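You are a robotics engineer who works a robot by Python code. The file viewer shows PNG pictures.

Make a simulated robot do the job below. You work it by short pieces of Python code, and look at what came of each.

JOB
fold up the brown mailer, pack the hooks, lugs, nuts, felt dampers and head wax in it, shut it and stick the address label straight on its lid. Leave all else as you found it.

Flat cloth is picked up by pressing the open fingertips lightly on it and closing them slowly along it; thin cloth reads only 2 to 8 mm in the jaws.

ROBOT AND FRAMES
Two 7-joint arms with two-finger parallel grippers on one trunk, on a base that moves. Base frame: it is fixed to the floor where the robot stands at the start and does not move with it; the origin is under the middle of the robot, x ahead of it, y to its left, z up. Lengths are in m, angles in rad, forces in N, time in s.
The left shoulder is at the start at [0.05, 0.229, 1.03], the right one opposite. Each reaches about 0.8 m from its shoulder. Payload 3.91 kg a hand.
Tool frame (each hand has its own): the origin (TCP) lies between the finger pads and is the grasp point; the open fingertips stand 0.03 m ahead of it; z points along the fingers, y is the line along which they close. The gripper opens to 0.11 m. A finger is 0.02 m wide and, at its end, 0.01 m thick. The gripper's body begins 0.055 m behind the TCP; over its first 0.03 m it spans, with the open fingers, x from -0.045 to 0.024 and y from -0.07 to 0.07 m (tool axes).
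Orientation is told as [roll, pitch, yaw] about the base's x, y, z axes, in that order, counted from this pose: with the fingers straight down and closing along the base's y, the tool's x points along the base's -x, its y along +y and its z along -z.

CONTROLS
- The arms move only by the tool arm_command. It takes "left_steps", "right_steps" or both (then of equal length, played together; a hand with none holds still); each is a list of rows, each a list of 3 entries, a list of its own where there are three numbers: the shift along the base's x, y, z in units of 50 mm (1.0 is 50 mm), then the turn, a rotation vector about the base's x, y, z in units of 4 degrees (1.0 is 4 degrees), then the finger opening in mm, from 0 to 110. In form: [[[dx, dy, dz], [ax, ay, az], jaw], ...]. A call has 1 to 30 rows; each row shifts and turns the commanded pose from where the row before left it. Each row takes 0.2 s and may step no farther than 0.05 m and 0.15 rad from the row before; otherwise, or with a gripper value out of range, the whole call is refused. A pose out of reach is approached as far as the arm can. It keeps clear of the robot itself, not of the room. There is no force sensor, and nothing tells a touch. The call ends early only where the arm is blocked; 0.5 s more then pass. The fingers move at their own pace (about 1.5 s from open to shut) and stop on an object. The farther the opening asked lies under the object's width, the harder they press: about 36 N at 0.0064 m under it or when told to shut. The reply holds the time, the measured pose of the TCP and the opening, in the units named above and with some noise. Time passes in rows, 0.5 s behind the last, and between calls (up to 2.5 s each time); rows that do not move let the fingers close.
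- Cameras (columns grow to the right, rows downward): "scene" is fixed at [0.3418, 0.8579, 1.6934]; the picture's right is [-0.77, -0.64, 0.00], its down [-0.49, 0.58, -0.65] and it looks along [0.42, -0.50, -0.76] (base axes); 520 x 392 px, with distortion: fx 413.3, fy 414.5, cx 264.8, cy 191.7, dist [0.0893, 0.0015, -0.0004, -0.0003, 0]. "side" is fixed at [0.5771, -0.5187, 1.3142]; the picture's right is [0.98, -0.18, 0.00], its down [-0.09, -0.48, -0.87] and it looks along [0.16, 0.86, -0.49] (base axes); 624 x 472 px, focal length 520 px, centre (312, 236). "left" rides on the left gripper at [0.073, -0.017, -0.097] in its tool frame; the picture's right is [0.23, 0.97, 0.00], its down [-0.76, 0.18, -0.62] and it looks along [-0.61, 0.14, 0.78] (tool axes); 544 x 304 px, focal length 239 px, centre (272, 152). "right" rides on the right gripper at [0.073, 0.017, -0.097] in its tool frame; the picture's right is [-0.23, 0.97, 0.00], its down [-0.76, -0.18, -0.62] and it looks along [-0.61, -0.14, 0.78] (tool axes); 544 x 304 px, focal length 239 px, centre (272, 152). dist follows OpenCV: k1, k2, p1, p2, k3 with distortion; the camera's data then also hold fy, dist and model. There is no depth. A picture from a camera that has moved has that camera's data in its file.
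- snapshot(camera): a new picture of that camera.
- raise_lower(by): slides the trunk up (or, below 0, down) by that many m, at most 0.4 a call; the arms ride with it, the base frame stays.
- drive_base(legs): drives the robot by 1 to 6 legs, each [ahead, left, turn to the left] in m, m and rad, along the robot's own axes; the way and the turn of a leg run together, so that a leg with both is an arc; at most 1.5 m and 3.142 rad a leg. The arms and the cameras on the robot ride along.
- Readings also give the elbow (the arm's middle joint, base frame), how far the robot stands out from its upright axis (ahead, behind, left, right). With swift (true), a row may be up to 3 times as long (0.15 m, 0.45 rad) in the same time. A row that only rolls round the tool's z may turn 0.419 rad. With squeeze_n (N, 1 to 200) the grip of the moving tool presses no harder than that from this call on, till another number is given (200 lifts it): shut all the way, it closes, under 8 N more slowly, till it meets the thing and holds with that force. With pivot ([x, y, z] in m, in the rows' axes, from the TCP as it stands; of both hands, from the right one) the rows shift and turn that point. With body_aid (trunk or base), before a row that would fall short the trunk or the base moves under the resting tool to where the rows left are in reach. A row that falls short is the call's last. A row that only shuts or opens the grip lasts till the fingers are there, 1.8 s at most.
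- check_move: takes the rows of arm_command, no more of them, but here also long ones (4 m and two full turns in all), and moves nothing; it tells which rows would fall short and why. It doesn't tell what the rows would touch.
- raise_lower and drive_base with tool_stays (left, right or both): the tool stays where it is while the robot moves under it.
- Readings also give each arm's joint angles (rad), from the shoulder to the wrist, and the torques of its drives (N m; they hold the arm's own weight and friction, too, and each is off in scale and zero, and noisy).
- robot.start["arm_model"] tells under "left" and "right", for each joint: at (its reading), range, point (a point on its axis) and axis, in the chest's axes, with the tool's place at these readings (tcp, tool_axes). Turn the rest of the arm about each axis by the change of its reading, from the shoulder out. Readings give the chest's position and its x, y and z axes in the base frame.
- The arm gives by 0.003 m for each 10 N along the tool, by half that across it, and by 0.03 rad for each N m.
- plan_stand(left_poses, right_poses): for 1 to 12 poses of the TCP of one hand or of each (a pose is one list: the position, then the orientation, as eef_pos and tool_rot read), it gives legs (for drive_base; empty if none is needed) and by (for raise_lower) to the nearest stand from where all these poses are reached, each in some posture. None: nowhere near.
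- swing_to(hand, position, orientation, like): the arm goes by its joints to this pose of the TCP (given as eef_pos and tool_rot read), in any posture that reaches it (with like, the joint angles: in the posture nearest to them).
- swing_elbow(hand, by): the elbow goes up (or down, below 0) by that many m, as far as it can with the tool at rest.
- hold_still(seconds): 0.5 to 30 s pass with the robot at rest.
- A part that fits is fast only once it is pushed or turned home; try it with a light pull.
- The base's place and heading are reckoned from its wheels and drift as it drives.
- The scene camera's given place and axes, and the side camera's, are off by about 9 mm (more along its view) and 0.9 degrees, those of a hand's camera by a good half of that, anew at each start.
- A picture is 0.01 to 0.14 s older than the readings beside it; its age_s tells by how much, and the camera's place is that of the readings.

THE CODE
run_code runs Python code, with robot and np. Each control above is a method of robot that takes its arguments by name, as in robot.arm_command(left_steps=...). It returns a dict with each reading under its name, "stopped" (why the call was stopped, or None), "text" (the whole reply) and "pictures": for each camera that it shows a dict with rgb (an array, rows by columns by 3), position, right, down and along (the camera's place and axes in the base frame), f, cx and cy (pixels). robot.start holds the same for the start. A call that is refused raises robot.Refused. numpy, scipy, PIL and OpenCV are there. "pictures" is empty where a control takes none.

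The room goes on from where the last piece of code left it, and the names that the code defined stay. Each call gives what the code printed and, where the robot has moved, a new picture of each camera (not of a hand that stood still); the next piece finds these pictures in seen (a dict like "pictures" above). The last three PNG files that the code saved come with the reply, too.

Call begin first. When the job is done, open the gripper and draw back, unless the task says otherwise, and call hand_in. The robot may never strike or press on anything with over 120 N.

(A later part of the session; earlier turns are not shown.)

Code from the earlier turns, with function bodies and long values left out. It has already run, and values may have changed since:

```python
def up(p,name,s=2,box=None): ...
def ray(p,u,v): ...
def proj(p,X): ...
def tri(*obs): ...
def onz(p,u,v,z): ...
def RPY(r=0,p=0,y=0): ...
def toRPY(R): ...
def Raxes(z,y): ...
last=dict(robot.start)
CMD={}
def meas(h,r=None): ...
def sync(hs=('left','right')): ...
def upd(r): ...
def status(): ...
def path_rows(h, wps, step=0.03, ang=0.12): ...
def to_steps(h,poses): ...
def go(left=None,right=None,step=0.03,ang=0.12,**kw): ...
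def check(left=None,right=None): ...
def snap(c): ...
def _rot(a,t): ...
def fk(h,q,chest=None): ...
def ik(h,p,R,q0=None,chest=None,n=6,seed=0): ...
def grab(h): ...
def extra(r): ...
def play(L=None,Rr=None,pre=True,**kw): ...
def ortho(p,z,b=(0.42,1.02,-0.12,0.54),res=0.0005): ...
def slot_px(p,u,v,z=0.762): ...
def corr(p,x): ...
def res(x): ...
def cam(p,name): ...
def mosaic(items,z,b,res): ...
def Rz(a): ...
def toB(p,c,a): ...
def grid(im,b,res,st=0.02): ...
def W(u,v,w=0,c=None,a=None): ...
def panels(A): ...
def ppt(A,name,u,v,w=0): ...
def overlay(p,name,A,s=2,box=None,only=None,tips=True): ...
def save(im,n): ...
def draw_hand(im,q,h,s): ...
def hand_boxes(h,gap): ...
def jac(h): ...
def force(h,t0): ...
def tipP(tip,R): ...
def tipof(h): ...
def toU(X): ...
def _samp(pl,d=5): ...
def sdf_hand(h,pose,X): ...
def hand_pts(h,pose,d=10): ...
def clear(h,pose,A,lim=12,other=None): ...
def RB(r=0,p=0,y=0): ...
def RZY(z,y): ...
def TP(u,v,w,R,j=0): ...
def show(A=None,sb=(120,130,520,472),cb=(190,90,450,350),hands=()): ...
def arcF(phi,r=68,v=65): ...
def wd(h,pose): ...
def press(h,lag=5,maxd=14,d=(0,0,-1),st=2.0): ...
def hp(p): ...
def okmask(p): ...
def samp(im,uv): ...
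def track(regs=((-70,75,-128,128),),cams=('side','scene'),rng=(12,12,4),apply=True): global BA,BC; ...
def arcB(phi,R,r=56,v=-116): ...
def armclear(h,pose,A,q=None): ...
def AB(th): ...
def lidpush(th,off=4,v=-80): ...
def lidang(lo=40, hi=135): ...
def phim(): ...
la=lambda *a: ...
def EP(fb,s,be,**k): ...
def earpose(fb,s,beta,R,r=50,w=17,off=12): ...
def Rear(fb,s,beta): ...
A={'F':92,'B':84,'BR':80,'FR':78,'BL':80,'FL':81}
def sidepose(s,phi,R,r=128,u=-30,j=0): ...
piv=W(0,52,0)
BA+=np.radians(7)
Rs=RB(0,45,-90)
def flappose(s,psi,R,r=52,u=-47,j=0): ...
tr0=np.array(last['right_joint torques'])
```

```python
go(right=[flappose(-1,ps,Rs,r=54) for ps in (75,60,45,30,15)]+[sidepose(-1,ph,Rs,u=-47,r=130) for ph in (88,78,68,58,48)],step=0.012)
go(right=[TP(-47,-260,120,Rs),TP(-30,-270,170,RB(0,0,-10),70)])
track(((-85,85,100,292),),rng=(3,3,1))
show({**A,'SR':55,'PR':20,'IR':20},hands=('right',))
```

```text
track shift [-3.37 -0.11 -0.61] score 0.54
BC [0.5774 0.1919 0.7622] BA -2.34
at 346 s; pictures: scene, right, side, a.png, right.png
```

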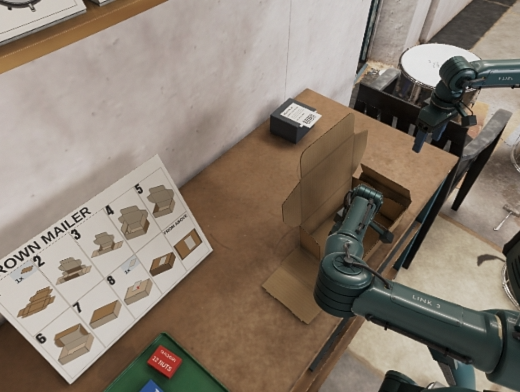

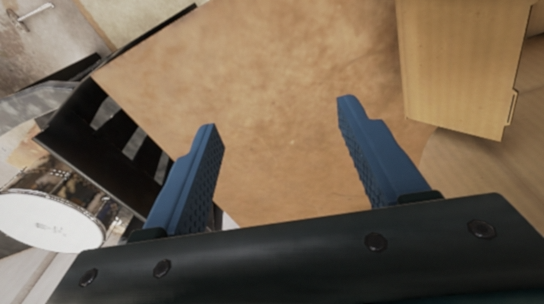

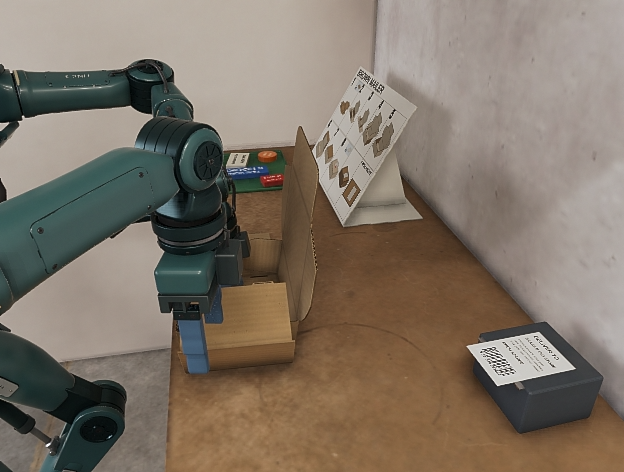

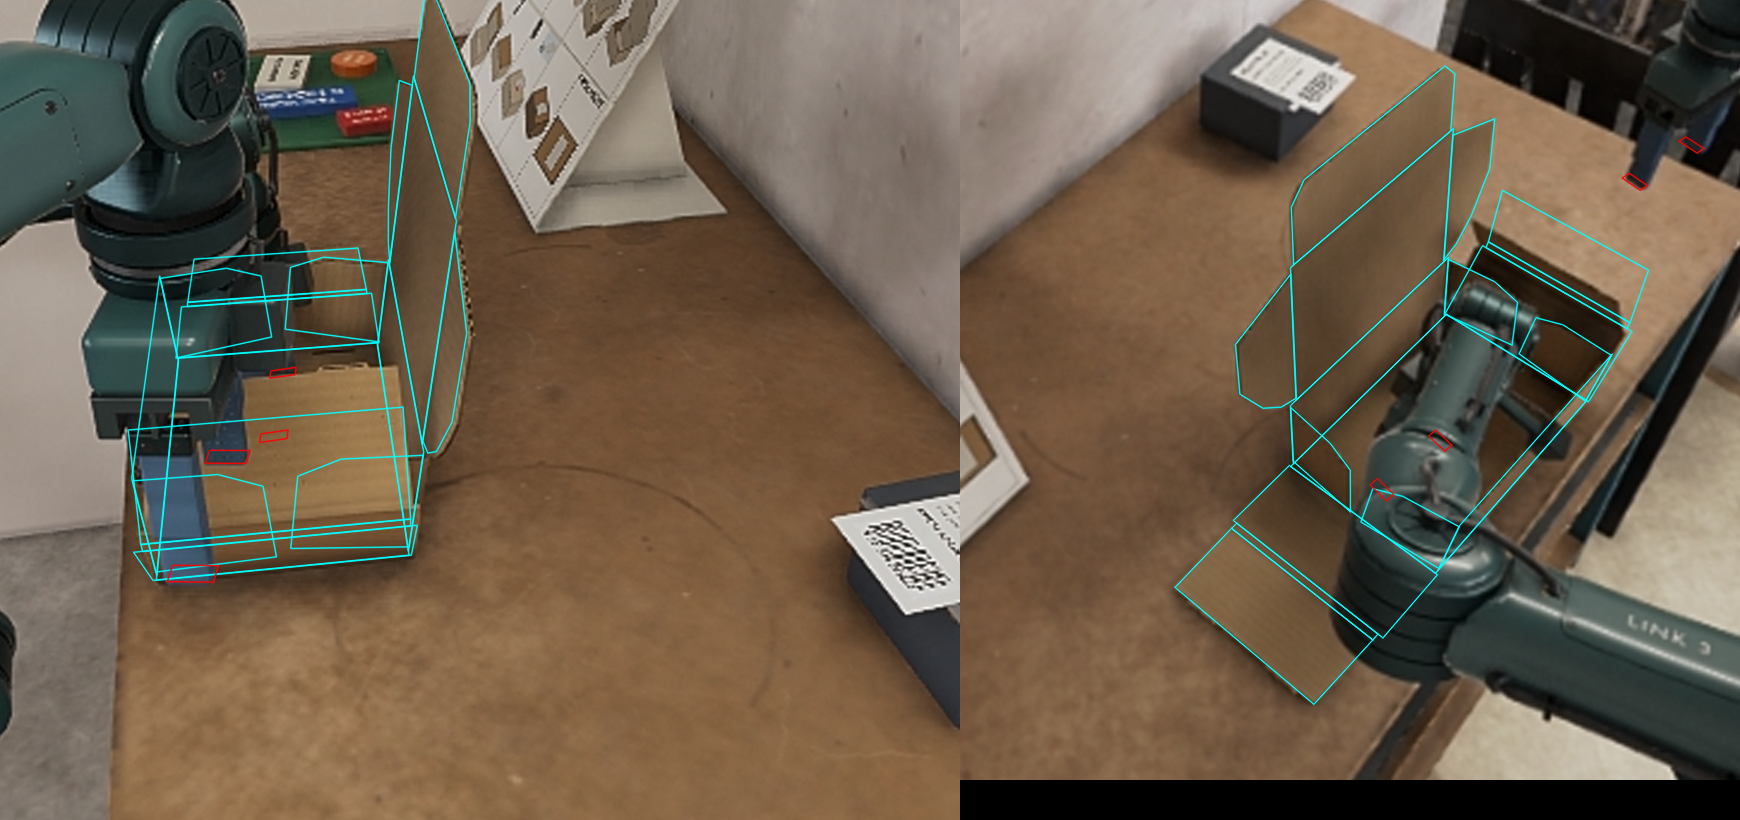

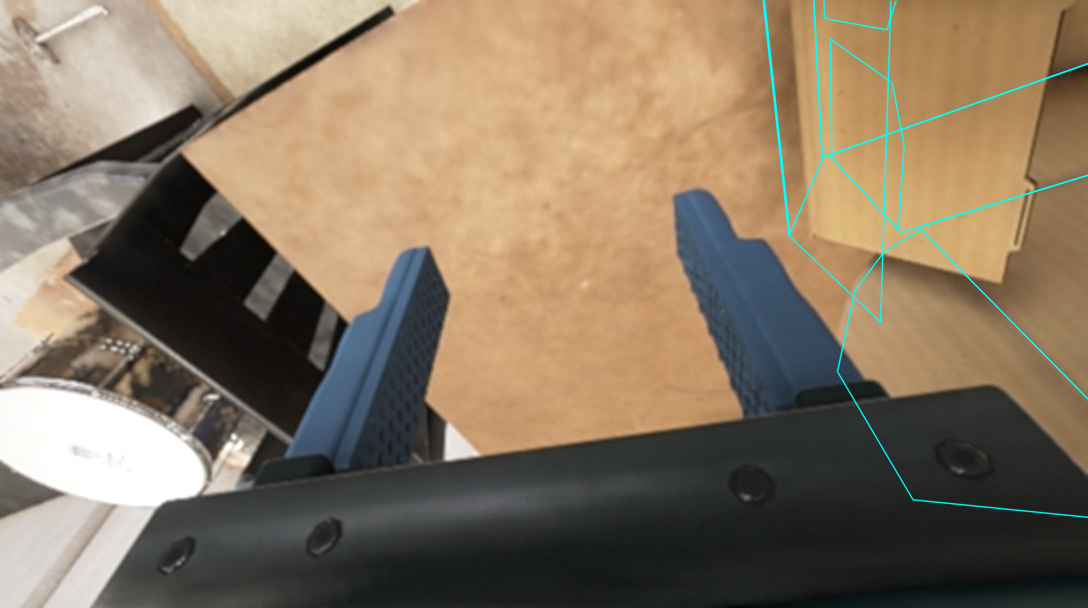

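```python
Rv=RB(0,0,0)
def inner(s,vp,w,gap,u=-5):   # vp: distance of the inner finger's pad from the middle line
    return TP(u,s*(vp+gap/2),w,RB(0,0,0),gap)
def gam(s,g,gap=None,out=126,r=55,u=-5):
    g=np.radians(g); vp=117-r*np.cos(g)-1.5*np.sin(g); w=76.5-r*np.sin(g)+1.5*np.cos(g)
    return inner(s,vp,w,gap if gap is not None else out-vp,u)
st2=[inner(-1,150,135,80),inner(-1,138,127,80),inner(-1,118,126,80),inner(-1,97,120,80),inner(-1,78,107,80),inner(-1,67,92,80),gam(-1,0,80)]
for po in st2+[gam(-1,40),gam(-1,90)]: print(clear('right',po,{**A,'SR':90,'PR':50,'IR':50},lim=-50,other=CMD['left']),sdf_hand('left',CMD['left'],hand_pts('right',po)).__class__ and round(min(sdf_hand('left',CMD['left'],hand_pts('right',po)).values())),end=' ')
go(right=[st2[0]]); go(right=st2[1:],step=0.01)
print(toU(tipof('right')).round(1))
a=overlay(snap('right'),'right',{**A,'SR':90,'PR':45,'IR':45},1.5,tips=False,only=['SR','PR','IR','base','F','B'])
go(right=[gam(-1,12,80)],step=0.006); go(right=[gam(-1,24,72)],step=0.006)
b=overlay(snap('right'),'right',{**A,'SR':90,'PR':57,'IR':57},1.5,tips=False,only=['SR','PR','IR','base','F','B'])
save(np.hstack([a,b]),'b.png'); print(toU(tipof('right')).round(1))
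```

```text
[] 130 [] 117 [] 97 [] 75 [] 55 [] 43 [] 38 [] 35 [] 54 [ -6.7 -99.7  78.9]
[ -6.6 -99.2  55.3]
at 352 s; pictures: scene, right, side, b.png
```

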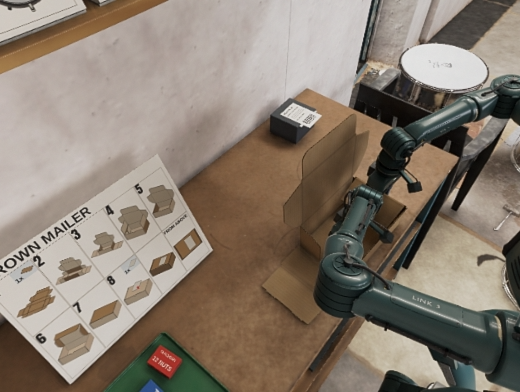

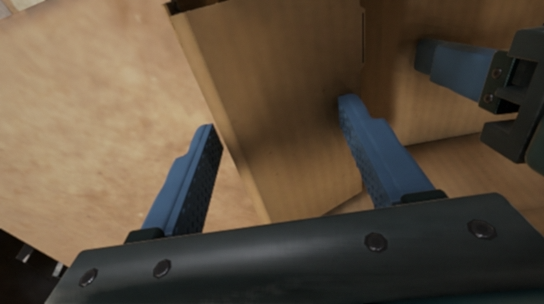

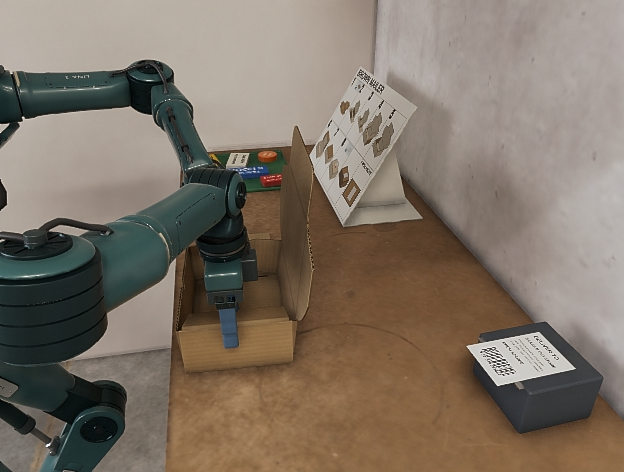

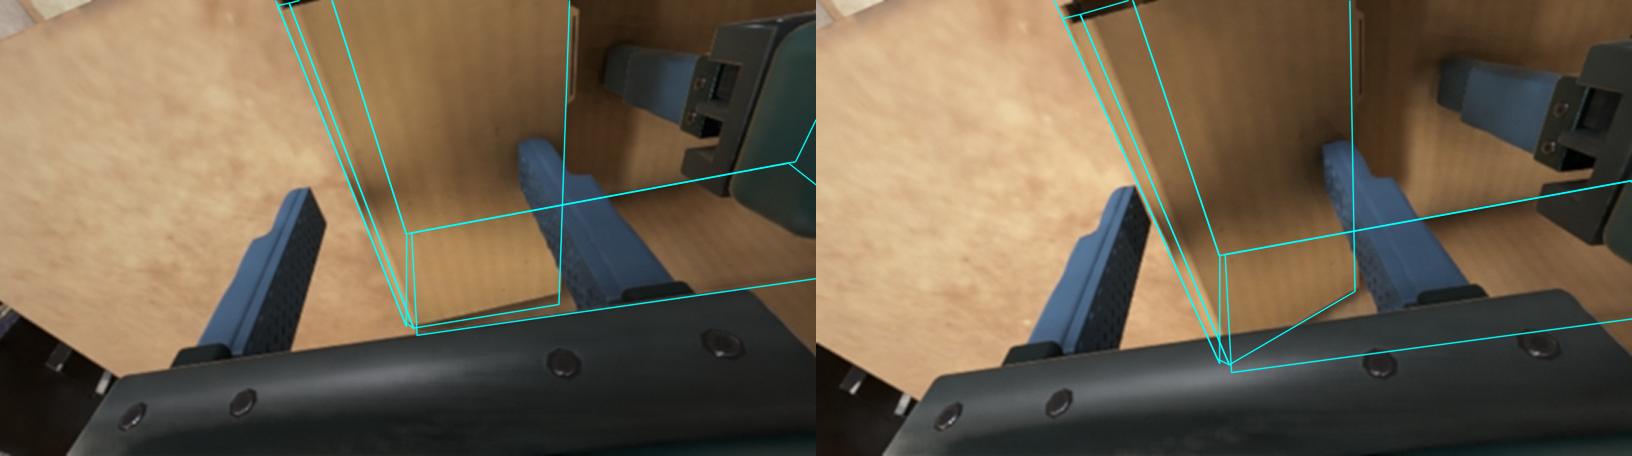

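```python
for g in (33,41,49,56,63,69,75):
    po=gam(-1,g,out=126.5); go(right=[po,po],step=0.02,squeeze_n=30)
    print(g,'cmd gap %.1f'%po[2],'gap',last['right_finger_gap'],toU(tipof('right')).round(1),toU(tipof('left')).round(1))
show({**A,'F':87,'B':85,'SR':90,'PR':82,'IR':83},hands=('right',))
```

```text
33 cmd gap 56.4 gap 0.0569 [ -6.3 -97.4  48.9] [-1.4 49.1  2.1]
41 cmd gap 52.0 gap 0.0527 [ -5.2 -98.7  43.3] [-1.4 49.1  2.1]
49 cmd gap 46.7 gap 0.046 [  -5.4 -102.8   38.9] [-1.4 49.   2.1]
56 cmd gap 41.5 gap 0.0404 [  -3.8 -104.3   34.8] [-1.4 49.   2.1]
63 cmd gap 35.8 gap 0.0348 [  -4.  -107.8   32.1] [-1.4 49.   2.1]
69 cmd gap 30.6 gap 0.0298 [  -4.7 -111.4   27.6] [-1.4 49.   2.1]
75 cmd gap 25.2 gap 0.0251 [  -4.2 -112.6   25.9] [-1.4 49.   2.1]
at 357 s; pictures: scene, right, side, a.png, right.png
```

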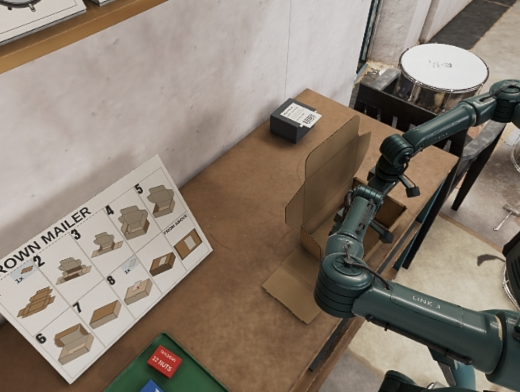

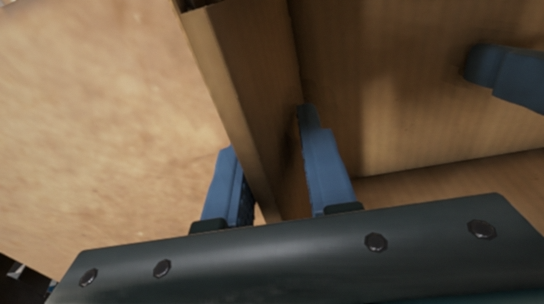

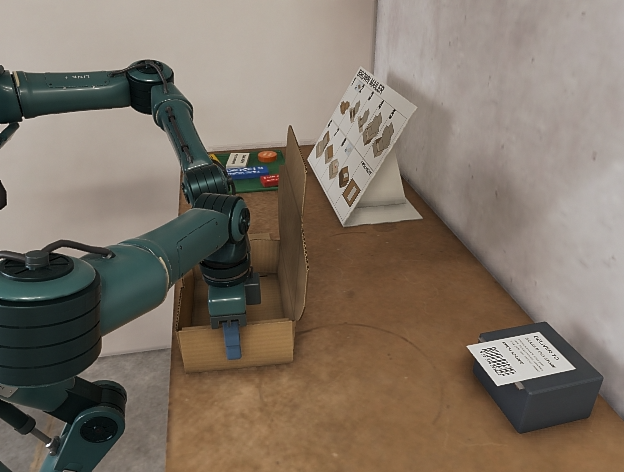

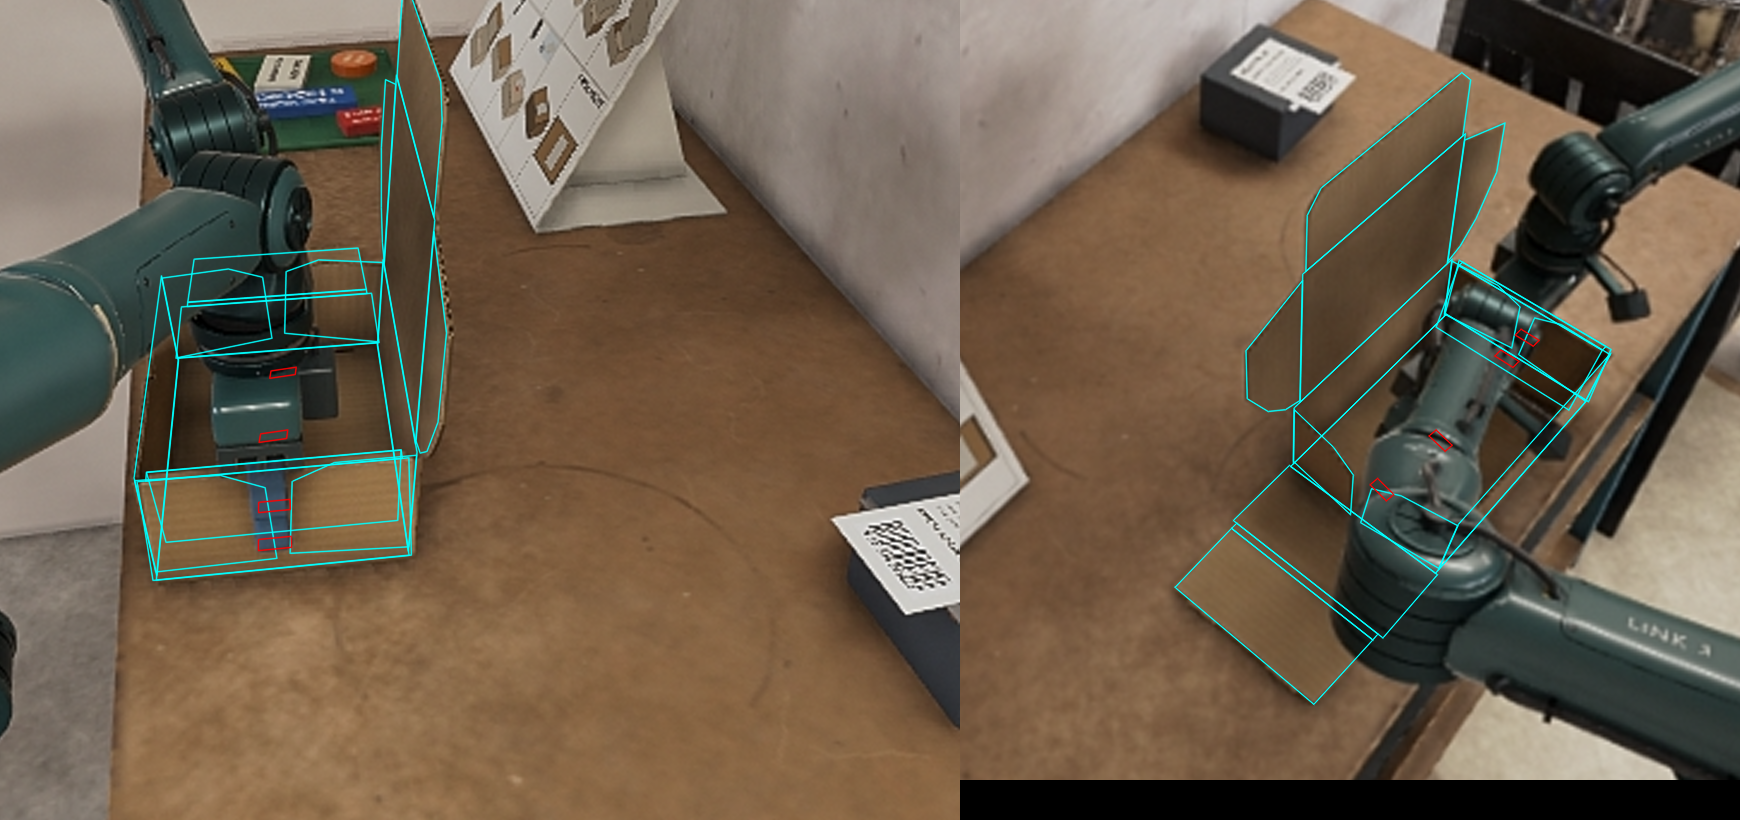

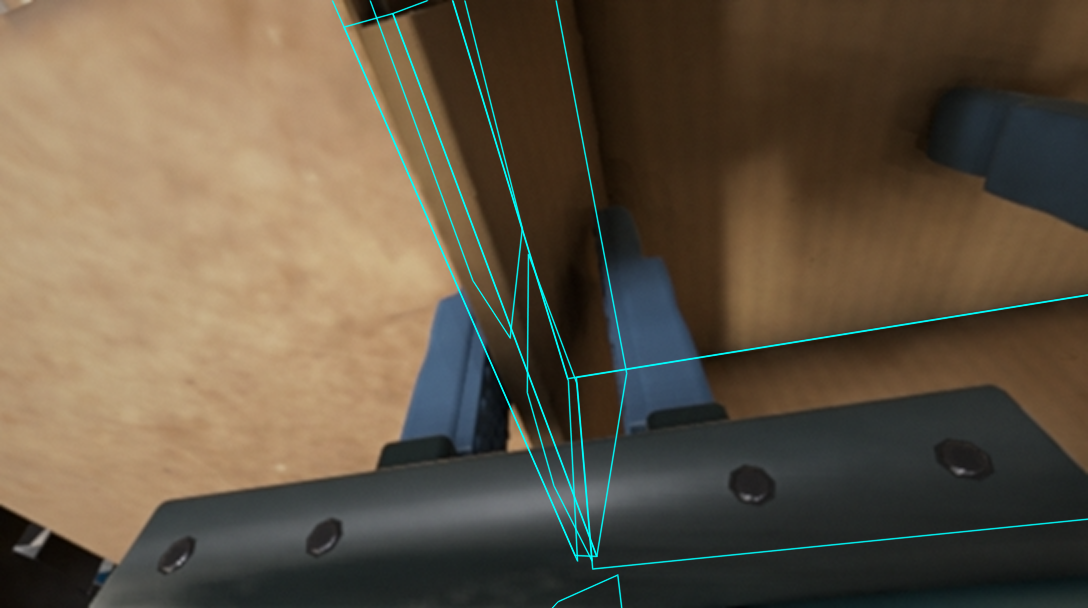

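```python
for gp in (20,16,12):
    po=inner(-1,125.5-gp,22,gp); go(right=[po,po],squeeze_n=30)
    print(gp,'gap',last['right_finger_gap'],toU(tipof('right')).round(1),toU(tipof('left')).round(1))
go(right=[TP(-5,-120,22,RB(),4)]*2,squeeze_n=30); print('gap',last['right_finger_gap'],toU(tipof('right')).round(1))
a=overlay(snap('right'),'right',None,1.5,tips=False)
go(right=[TP(-5,-120,22,RB(),22)]*2); go(right=[TP(-5,-112,24,RB(),50)]*2)
b=overlay(snap('right'),'right',None,1.5,tips=False)
save(np.clip(255*(np.hstack([a,b])/255.)**0.7,0,255).astype(np.uint8),'b.png')
```

```text
20 gap 0.0226 [  -5.  -113.7   25.4] [-1.4 49.1  2.1]
16 gap 0.0204 [  -6.5 -114.8   26.2] [-1.4 49.1  2.1]
12 gap 0.0193 [  -6.5 -115.3   26.3] [-1.4 49.1  2.1]
gap 0.0192 [  -4.6 -116.    26.2]
at 361 s; pictures: scene, right, side, b.png
```

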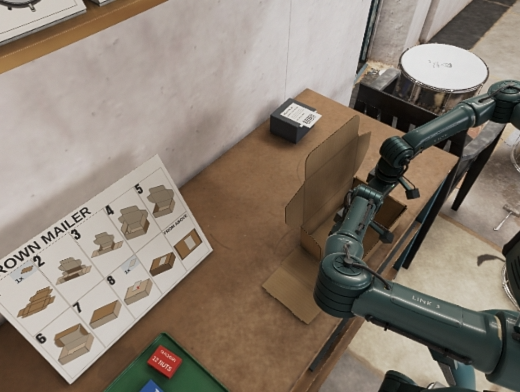

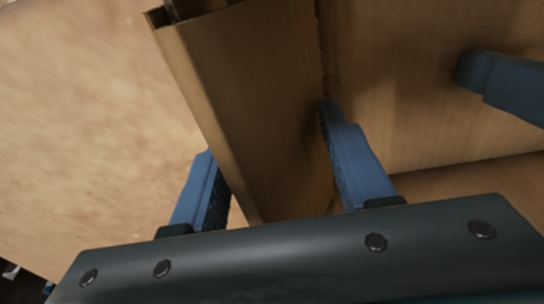

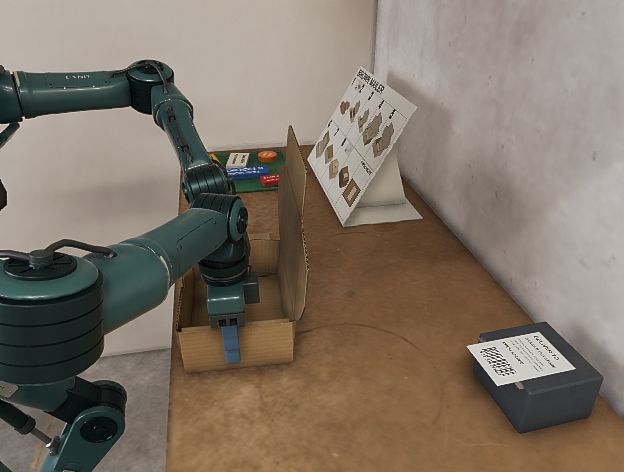

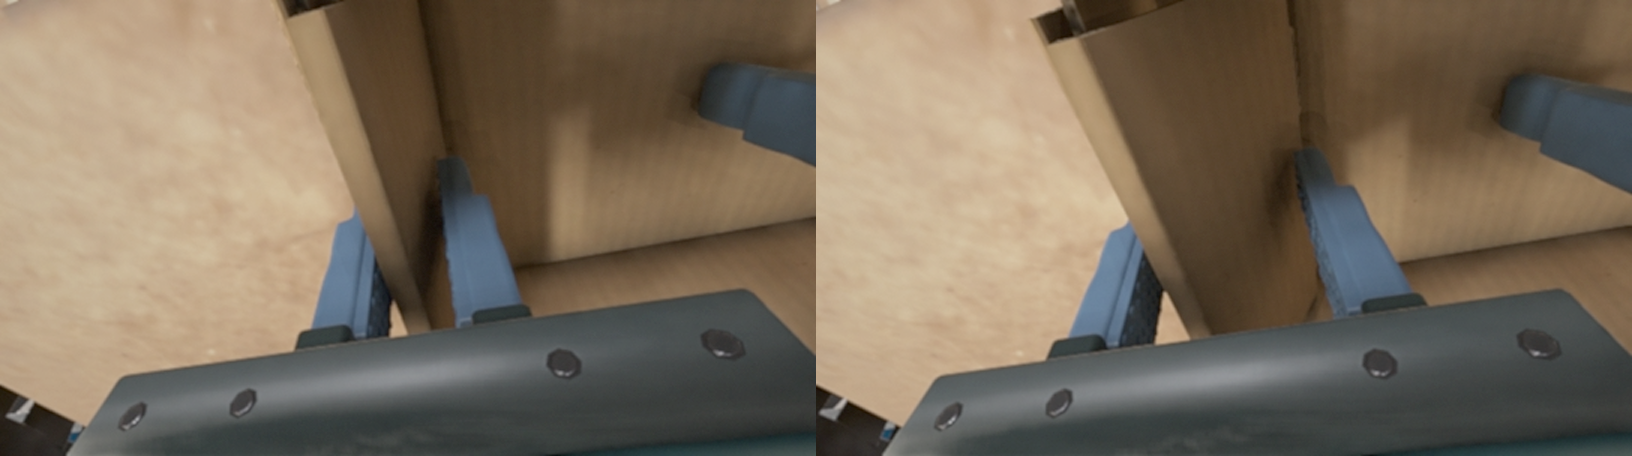

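```python
def rep(tag=''): print(tag,'gap',last['right_finger_gap'],'R',toU(tipof('right')).round(1),'cmd',toU(CMD['right'][0]+CMD['right'][1][:,2]*.03).round(1),'L',toU(tipof('left')).round(1))
go(right=[inner(-1,125.5-40,22,40)]*2,squeeze_n=200); go(right=[inner(-1,125.5-33,15,33)]*2); rep()
go(right=[inner(-1,125.5-27,9,27)]*2); rep()
go(right=[inner(-1,125.5-27,14,27)]*2); rep()
go(right=[TP(-5,-115,17,RB(),18)]*2); rep()
go(right=[TP(-5,-118,19,RB(),0)]*3); rep()
```

```text
gap 0.0322 R [  -5.4 -110.3   18.2] cmd [  -5. -109.   15.] L [-1.5 49.1  2.1]
 gap 0.0276 R [  -5.3 -111.5   11.4] cmd [  -5. -112.    9.] L [-1.5 49.1  2.1]
 gap 0.0278 R [  -5.7 -111.4   11.3] cmd [  -5. -112.   14.] L [-1.6 49.3  2. ]
 gap 0.0205 R [  -7.3 -115.4   14.4] cmd [  -5. -115.   17.] L [-3.2 49.   2.3]
 gap 0.0091 R [  -7.7 -118.3   14.1] cmd [  -5. -118.   19.] L [-2.6 50.4  1.9]
at 366 s; pictures: scene, right, side
```

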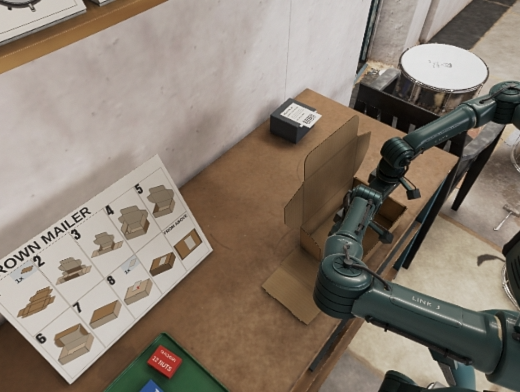

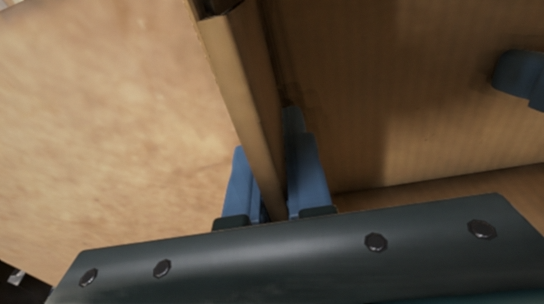

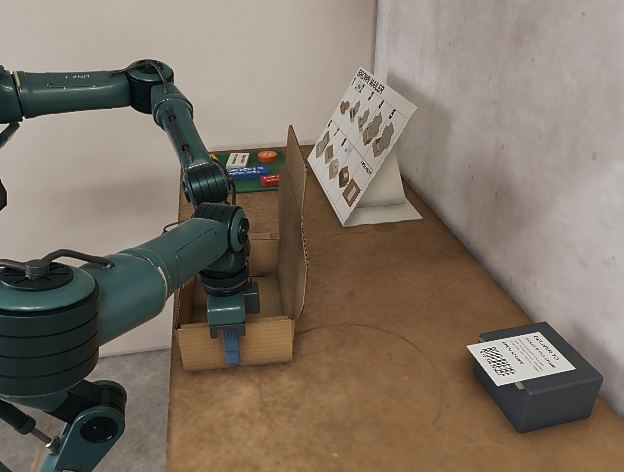

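```python
go(right=[TP(-7,-119,9,RB(),0)]*2); rep()
go(right=[TP(-7,-119,12,RB(),15)]*2); rep()
go(right=[TP(-7,-114,14,RB(),45)]*2); rep()
a=overlay(snap('right'),'right',None,2,tips=False)
save(np.clip(255*(a/255.)**0.7,0,255).astype(np.uint8),'b.png')
```

```text
gap 0.0091 R [  -6.9 -119.2   11.4] cmd [  -7. -119.    9.] L [-2.  49.7  2.1]
 gap 0.0151 R [  -7.  -117.    11.9] cmd [  -7. -119.   12.] L [-2.1 49.7  2.1]
 gap 0.0453 R [  -8.1 -110.9   14.5] cmd [  -7. -114.   14.] L [-2.1 49.7  2.1]
at 369 s; pictures: scene, right, side, b.png
```

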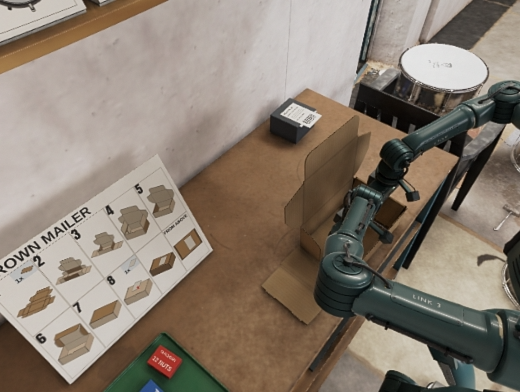

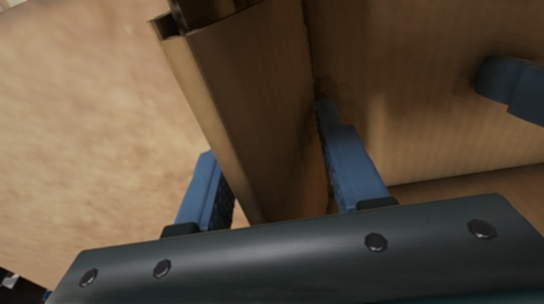

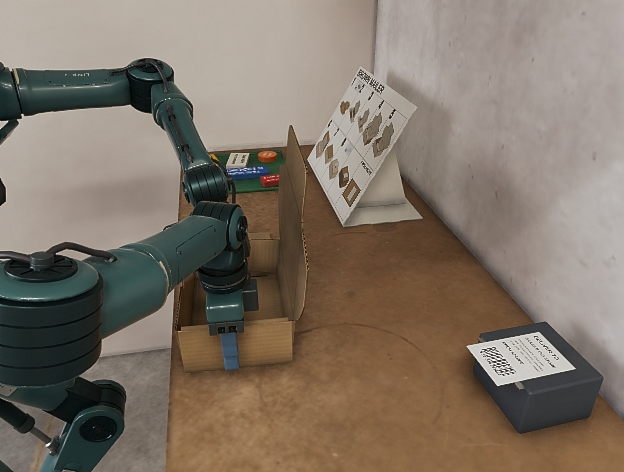

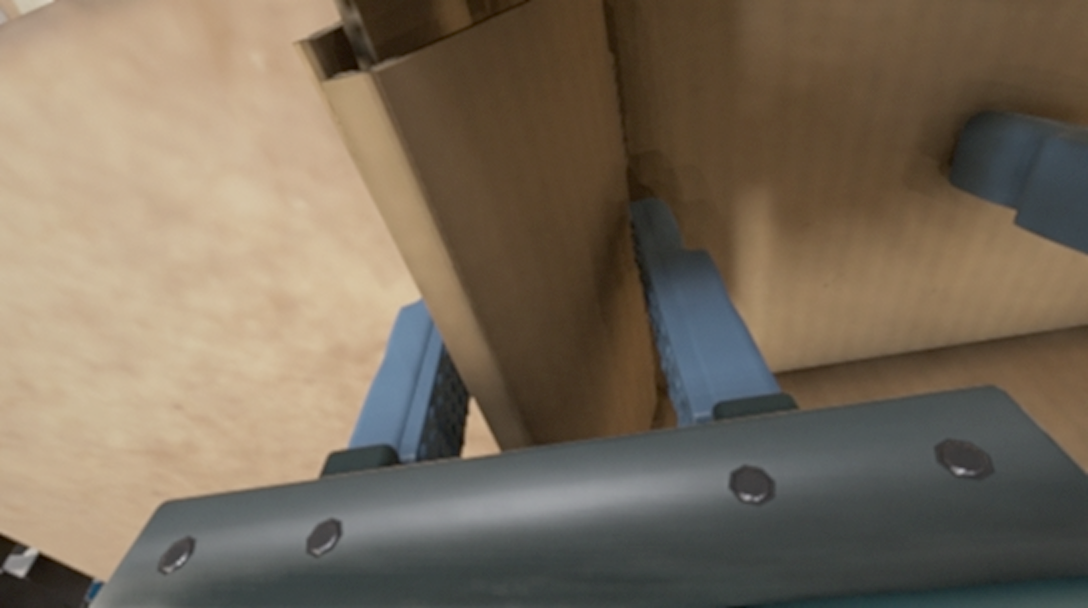

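```python
def gm(a,g=0.6): return np.clip(255*(a/255.)**g,0,255).astype(np.uint8)
def avg(h,n=4):
    ps=[snap(h) for _ in range(n)]; p=dict(ps[-1]); p['rgb']=np.mean([q['rgb'] for q in ps],0).astype(np.uint8); return p
pl=avg('left'); a=gm(overlay(pl,'left',None,5,(0,60,150,220),tips=False),.5)
pr=avg('right'); b=gm(overlay(pr,'right',None,5,(240,0,400,160),tips=False),.5)
save(np.hstack([a,b]),'b.png')
```

```text
at 369 s; pictures: b.png
```

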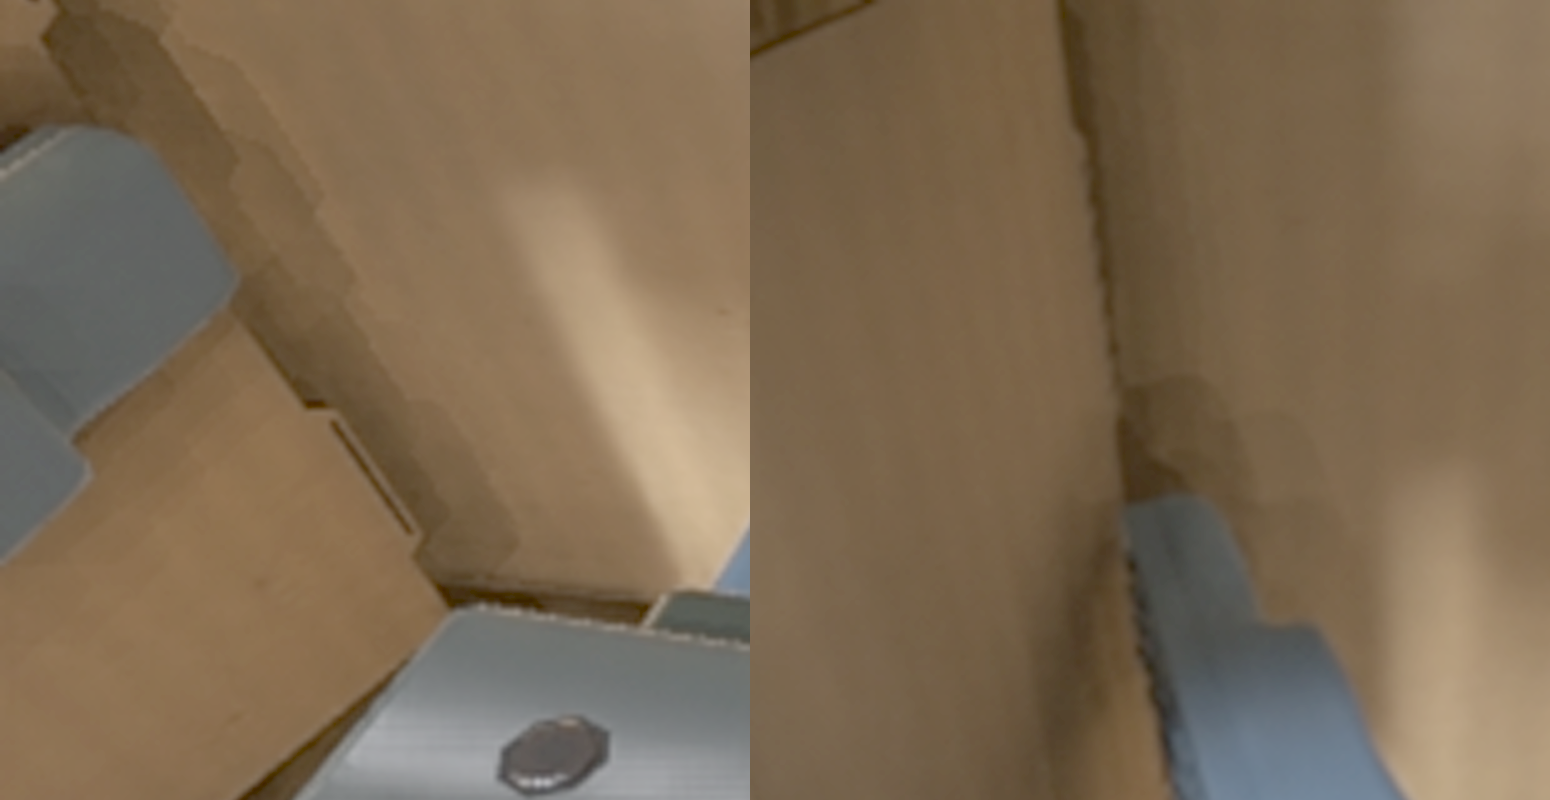

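```python
track(((-85,85,100,292),),rng=(3,3,1))
Rt=RB(0,-27,0)
go(right=[TP(5,-111,20,RB(0,-12,0),42),TP(20,-110,19,Rt,36)],step=0.01,ang=0.06); rep()
go(right=[TP(20,-111,14,Rt,29)]*2); rep()
go(right=[TP(20,-112,16,Rt,26)]*2); rep()
go(right=[TP(20,-116,20,Rt,15),TP(20,-118,21,Rt,0),TP(20,-118,21,Rt,0)]); rep()
go(right=[TP(20,-118,17,Rt,10.5)]*3); rep()
for w in (14,12,10,8,6):
    go(right=[TP(20,-118,w,Rt,10.5)]); rep(w)
    if toU(tipof('right'))[2]-w>8: break
pl=avg('left'); a=gm(overlay(pl,'left',None,5,(0,60,150,220),tips=False),.5)
b=overlay(snap('side'),'side',None,5,(160,230,320,390),tips=False)
save(np.hstack([a,b]),'b.png')
```

```text
track shift [1.69 1.31 0.27] score 0.56
BC [0.5791 0.1932 0.7622] BA -2.06
 gap 0.0343 R [  17.5 -108.1   19. ] cmd [  20. -110.   19.] L [-3.5 48.2  2.1]
 gap 0.0284 R [  18.8 -111.6   16.4] cmd [  20. -111.   14.] L [-3.5 48.2  2.1]
 gap 0.0261 R [  18.9 -112.5   15.3] cmd [  20. -112.   16.] L [-3.5 48.2  2.1]
 gap 0.0085 R [  18.9 -120.7   16.6] cmd [  20. -118.   21.] L [-3.6 48.4  2.3]
 gap 0.0119 R [  18.8 -118.6   17.9] cmd [  20. -118.   17.] L [-3.6 48.4  2.1]
14 gap 0.0152 R [  19.5 -117.2   14.8] cmd [  20. -118.   14.] L [-3.6 48.4  2.1]
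12 gap 0.0128 R [  19.7 -119.1   15.7] cmd [  20. -118.   12.] L [-3.6 48.4  2.1]
10 gap 0.0124 R [  19.7 -119.1   15.6] cmd [  20. -118.   10.] L [-3.6 48.4  2.2]
8 gap 0.0124 R [  19.7 -119.1   15.6] cmd [  20. -118.    8.] L [-3.6 48.4  2.2]
6 gap 0.0124 R [  19.7 -119.1   15.6] cmd [  20. -118.    6.] L [-3.6 48.4  2.2]
at 378 s; pictures: scene, right, side, b.png
```

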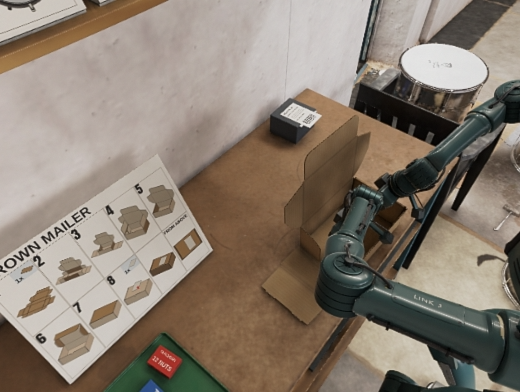

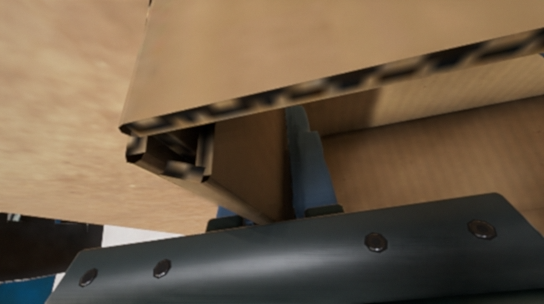

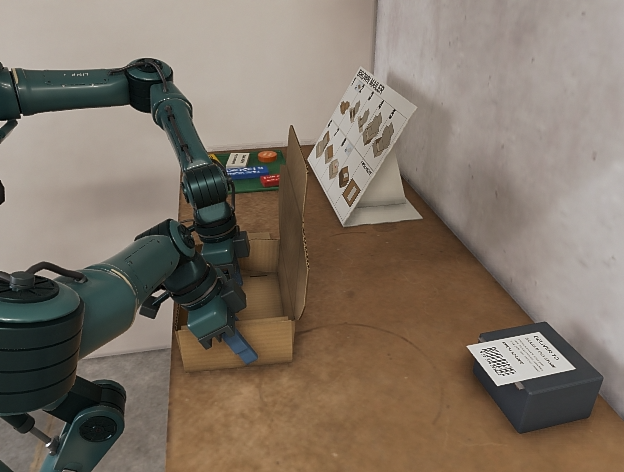

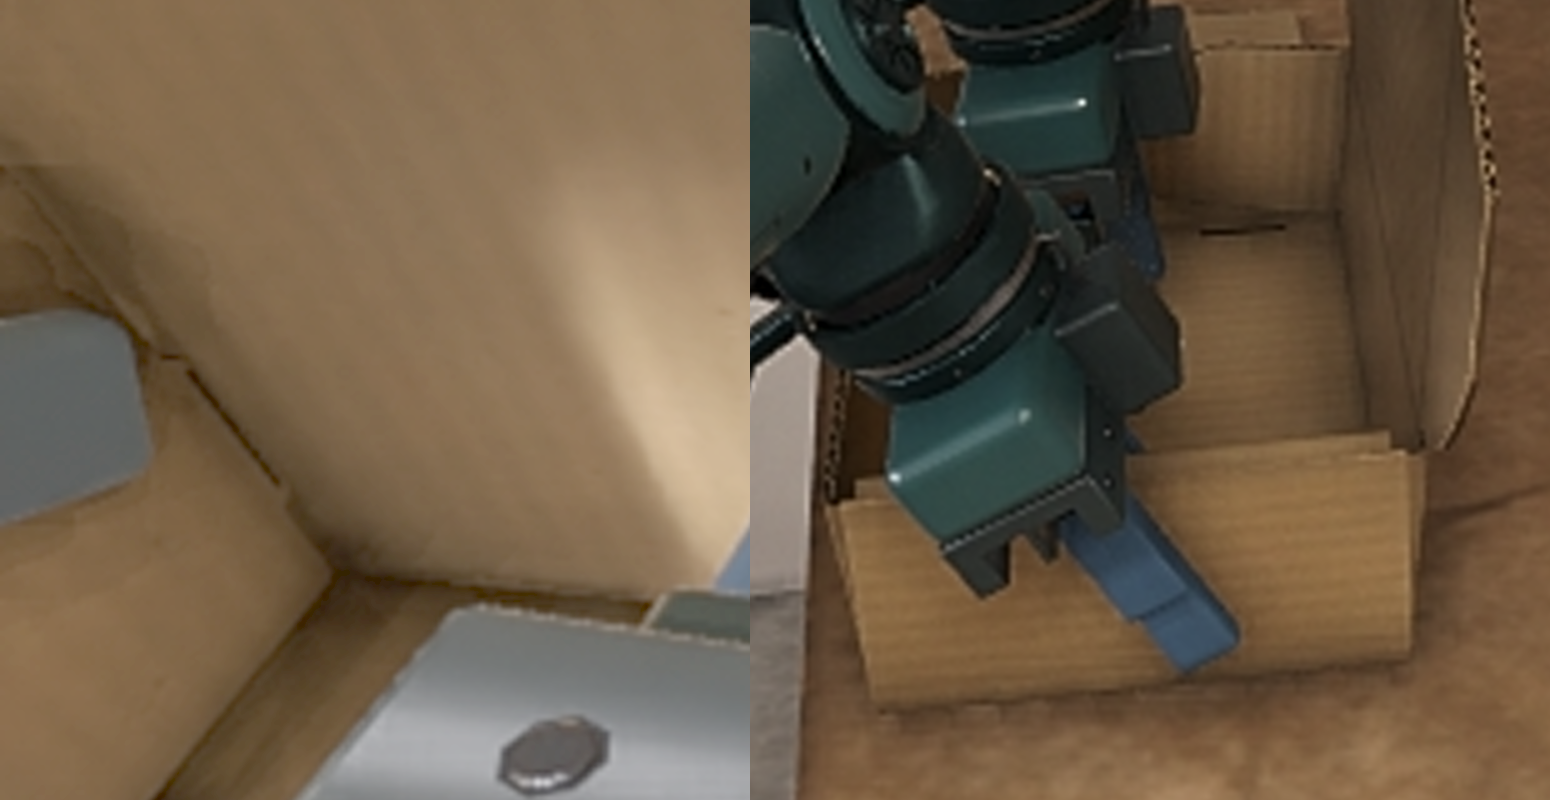

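```python
def prof(): return gm(overlay(avg('right',2),'right',None,3,(80,80,300,240),tips=False),.6)
ims=[prof()]
go(right=[TP(20,-119,7,Rt,7)]*3); rep(); ims.append(prof())
go(right=[TP(20,-119,6,Rt,0)]*3); rep(); ims.append(prof())
save(np.hstack(ims),'b.png')
```

```text
gap 0.0091 R [  19.  -121.2   15.5] cmd [  20. -119.    7.] L [-3.6 48.5  2.2]
 gap 0.0091 R [  19.  -121.2   15.5] cmd [  20. -119.    6.] L [-3.6 48.5  2.2]
at 379 s; pictures: scene, right, side, b.png
```

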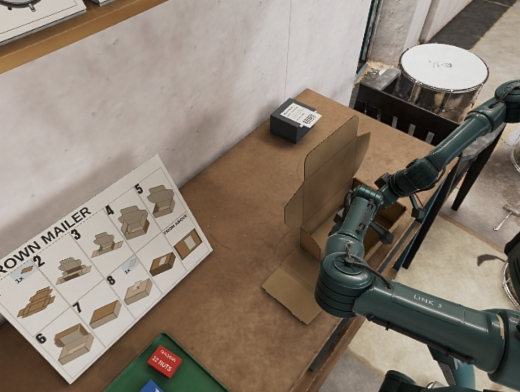

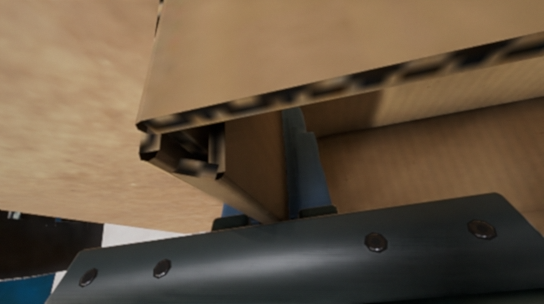

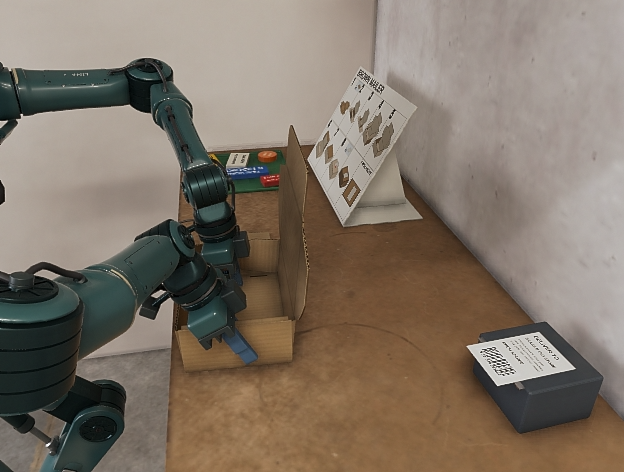

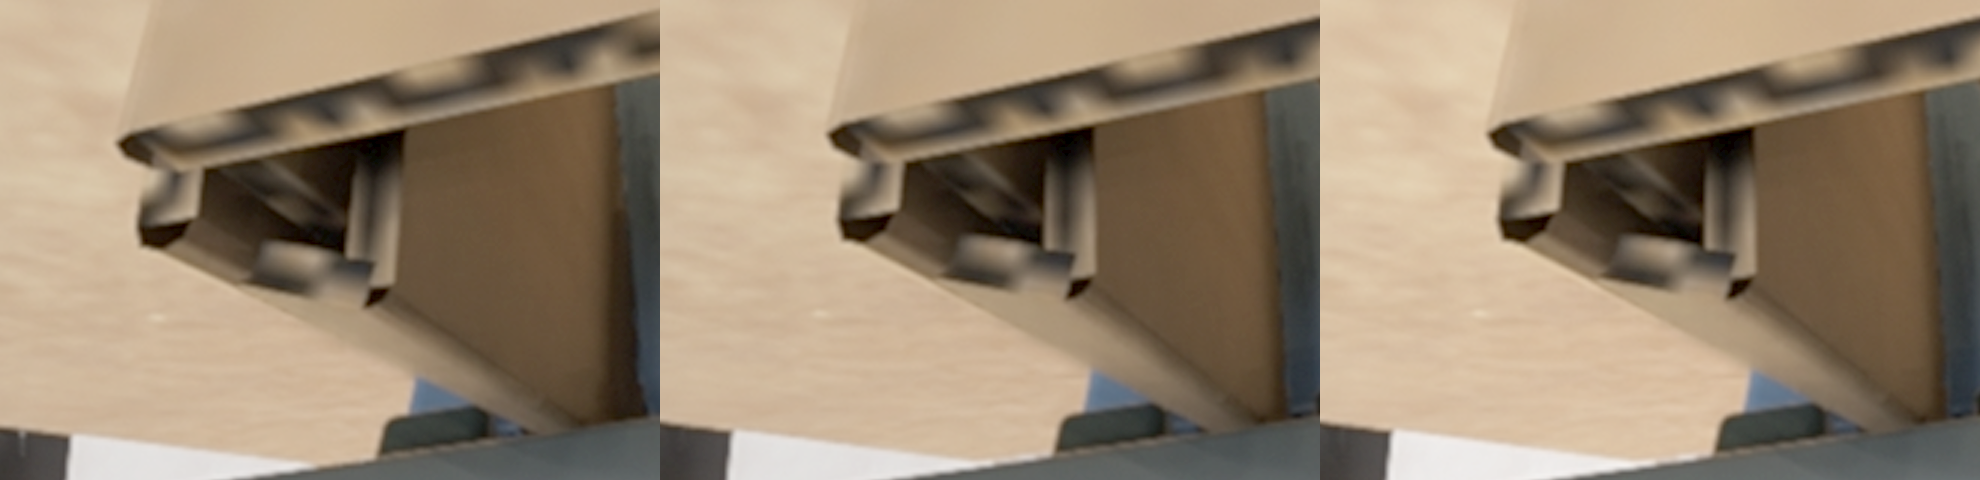

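```python
pr=avg('right',3); q=cam(pr,'right'); print(toU(q['position']))
def onplaneU(q,u,v,U):
    o,d=ray(q,u,v); o=toU(o); d=Rz(BA).T@d; return o+d*(U-o[0])/d[0]
f=lambda x,y,U: onplaneU(q,80+(x-1320)/3,80+y/3,U).round(1)
print('spine outer',f(1615,258,-76),'spine inner',f(1730,272,-76),'flap top',f(1732,280,-76),'flap low',f(1728,140,-76),'wall top',f(1530,225,-81))
print('front wall edge',f(1570,135,-84),f(1970,40,-84))
pl=avg('left'); a=gm(overlay(pl,'left',None,6,(0,80,130,200),tips=False),.5)
save(np.hstack([a,gm(overlay(pr,'right',None,6,(120,80,250,200),tips=False),.6)]),'b.png')
```

```text
[-101.9687 -105.1611   88.4971]
spine outer [ -76.  -121.8   75.9] spine inner [ -76.  -116.6   77.4] flap top [ -76.  -116.5   77.8] flap low [ -76.  -116.6   71.1] wall top [ -81.  -122.2   76.3]
front wall edge [ -84.  -118.7   75. ] [ -84.  -105.2   74.6]
at 379 s; pictures: b.png
```

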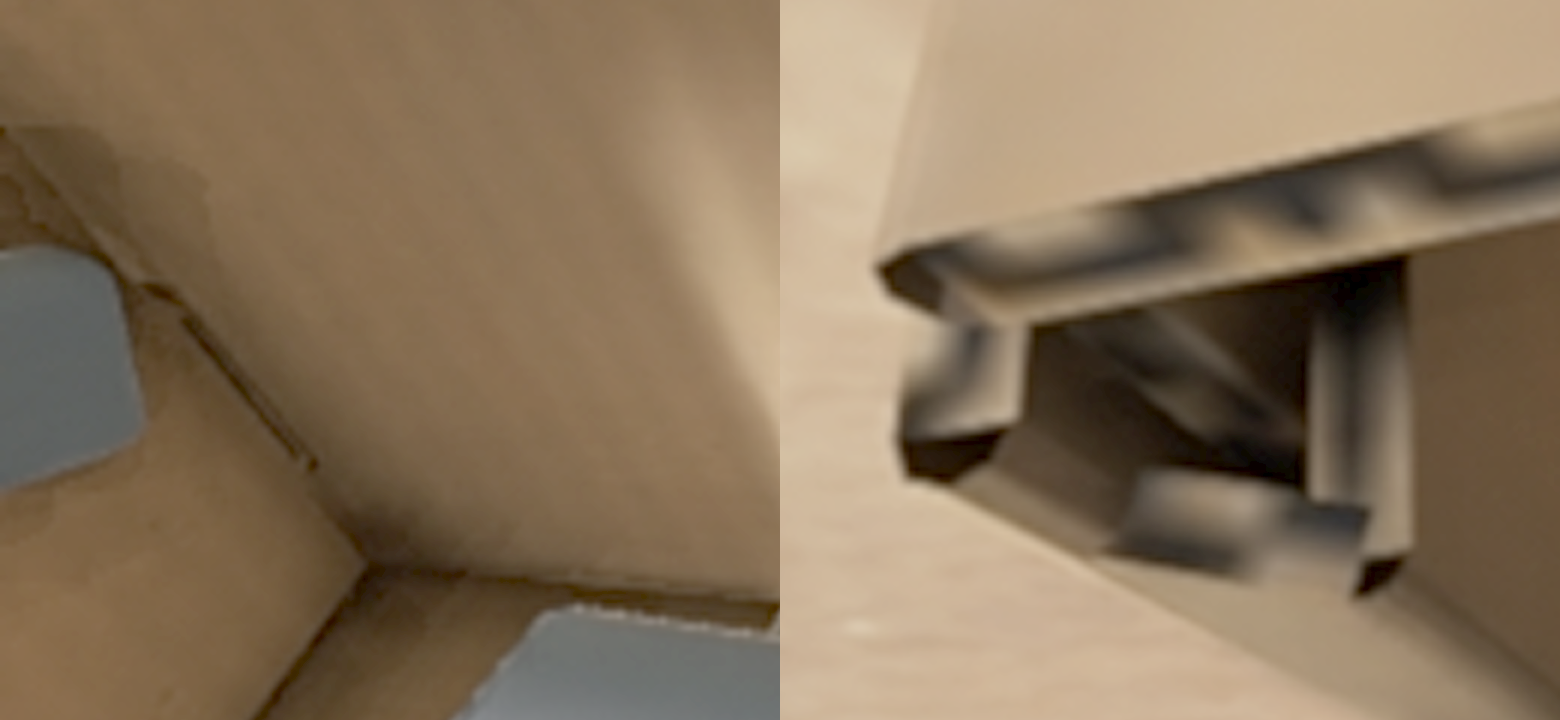

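```python
ims=[]
go(right=[TP(20,-119,6,Rt,0)]*5,squeeze_n=10); rep(); ims.append(prof())
go(right=[TP(20,-120,5.5,Rt,0)]*5,squeeze_n=6); rep(); ims.append(prof())
save(np.hstack(ims),'b.png'); print(last['right_joint torques'])
```

```text
gap 0.0091 R [  19.  -121.2   15.5] cmd [  20. -119.    6.] L [-3.6 48.6  2.2]
 gap 0.0091 R [  19.  -121.2   15.5] cmd [  20.  -120.     5.5] L [-3.7 48.6  2.2]
[3.76, -3.49, 1.99, 0.59, 0.46, -1.87, -0.04]
at 382 s; pictures: scene, side, b.png
```

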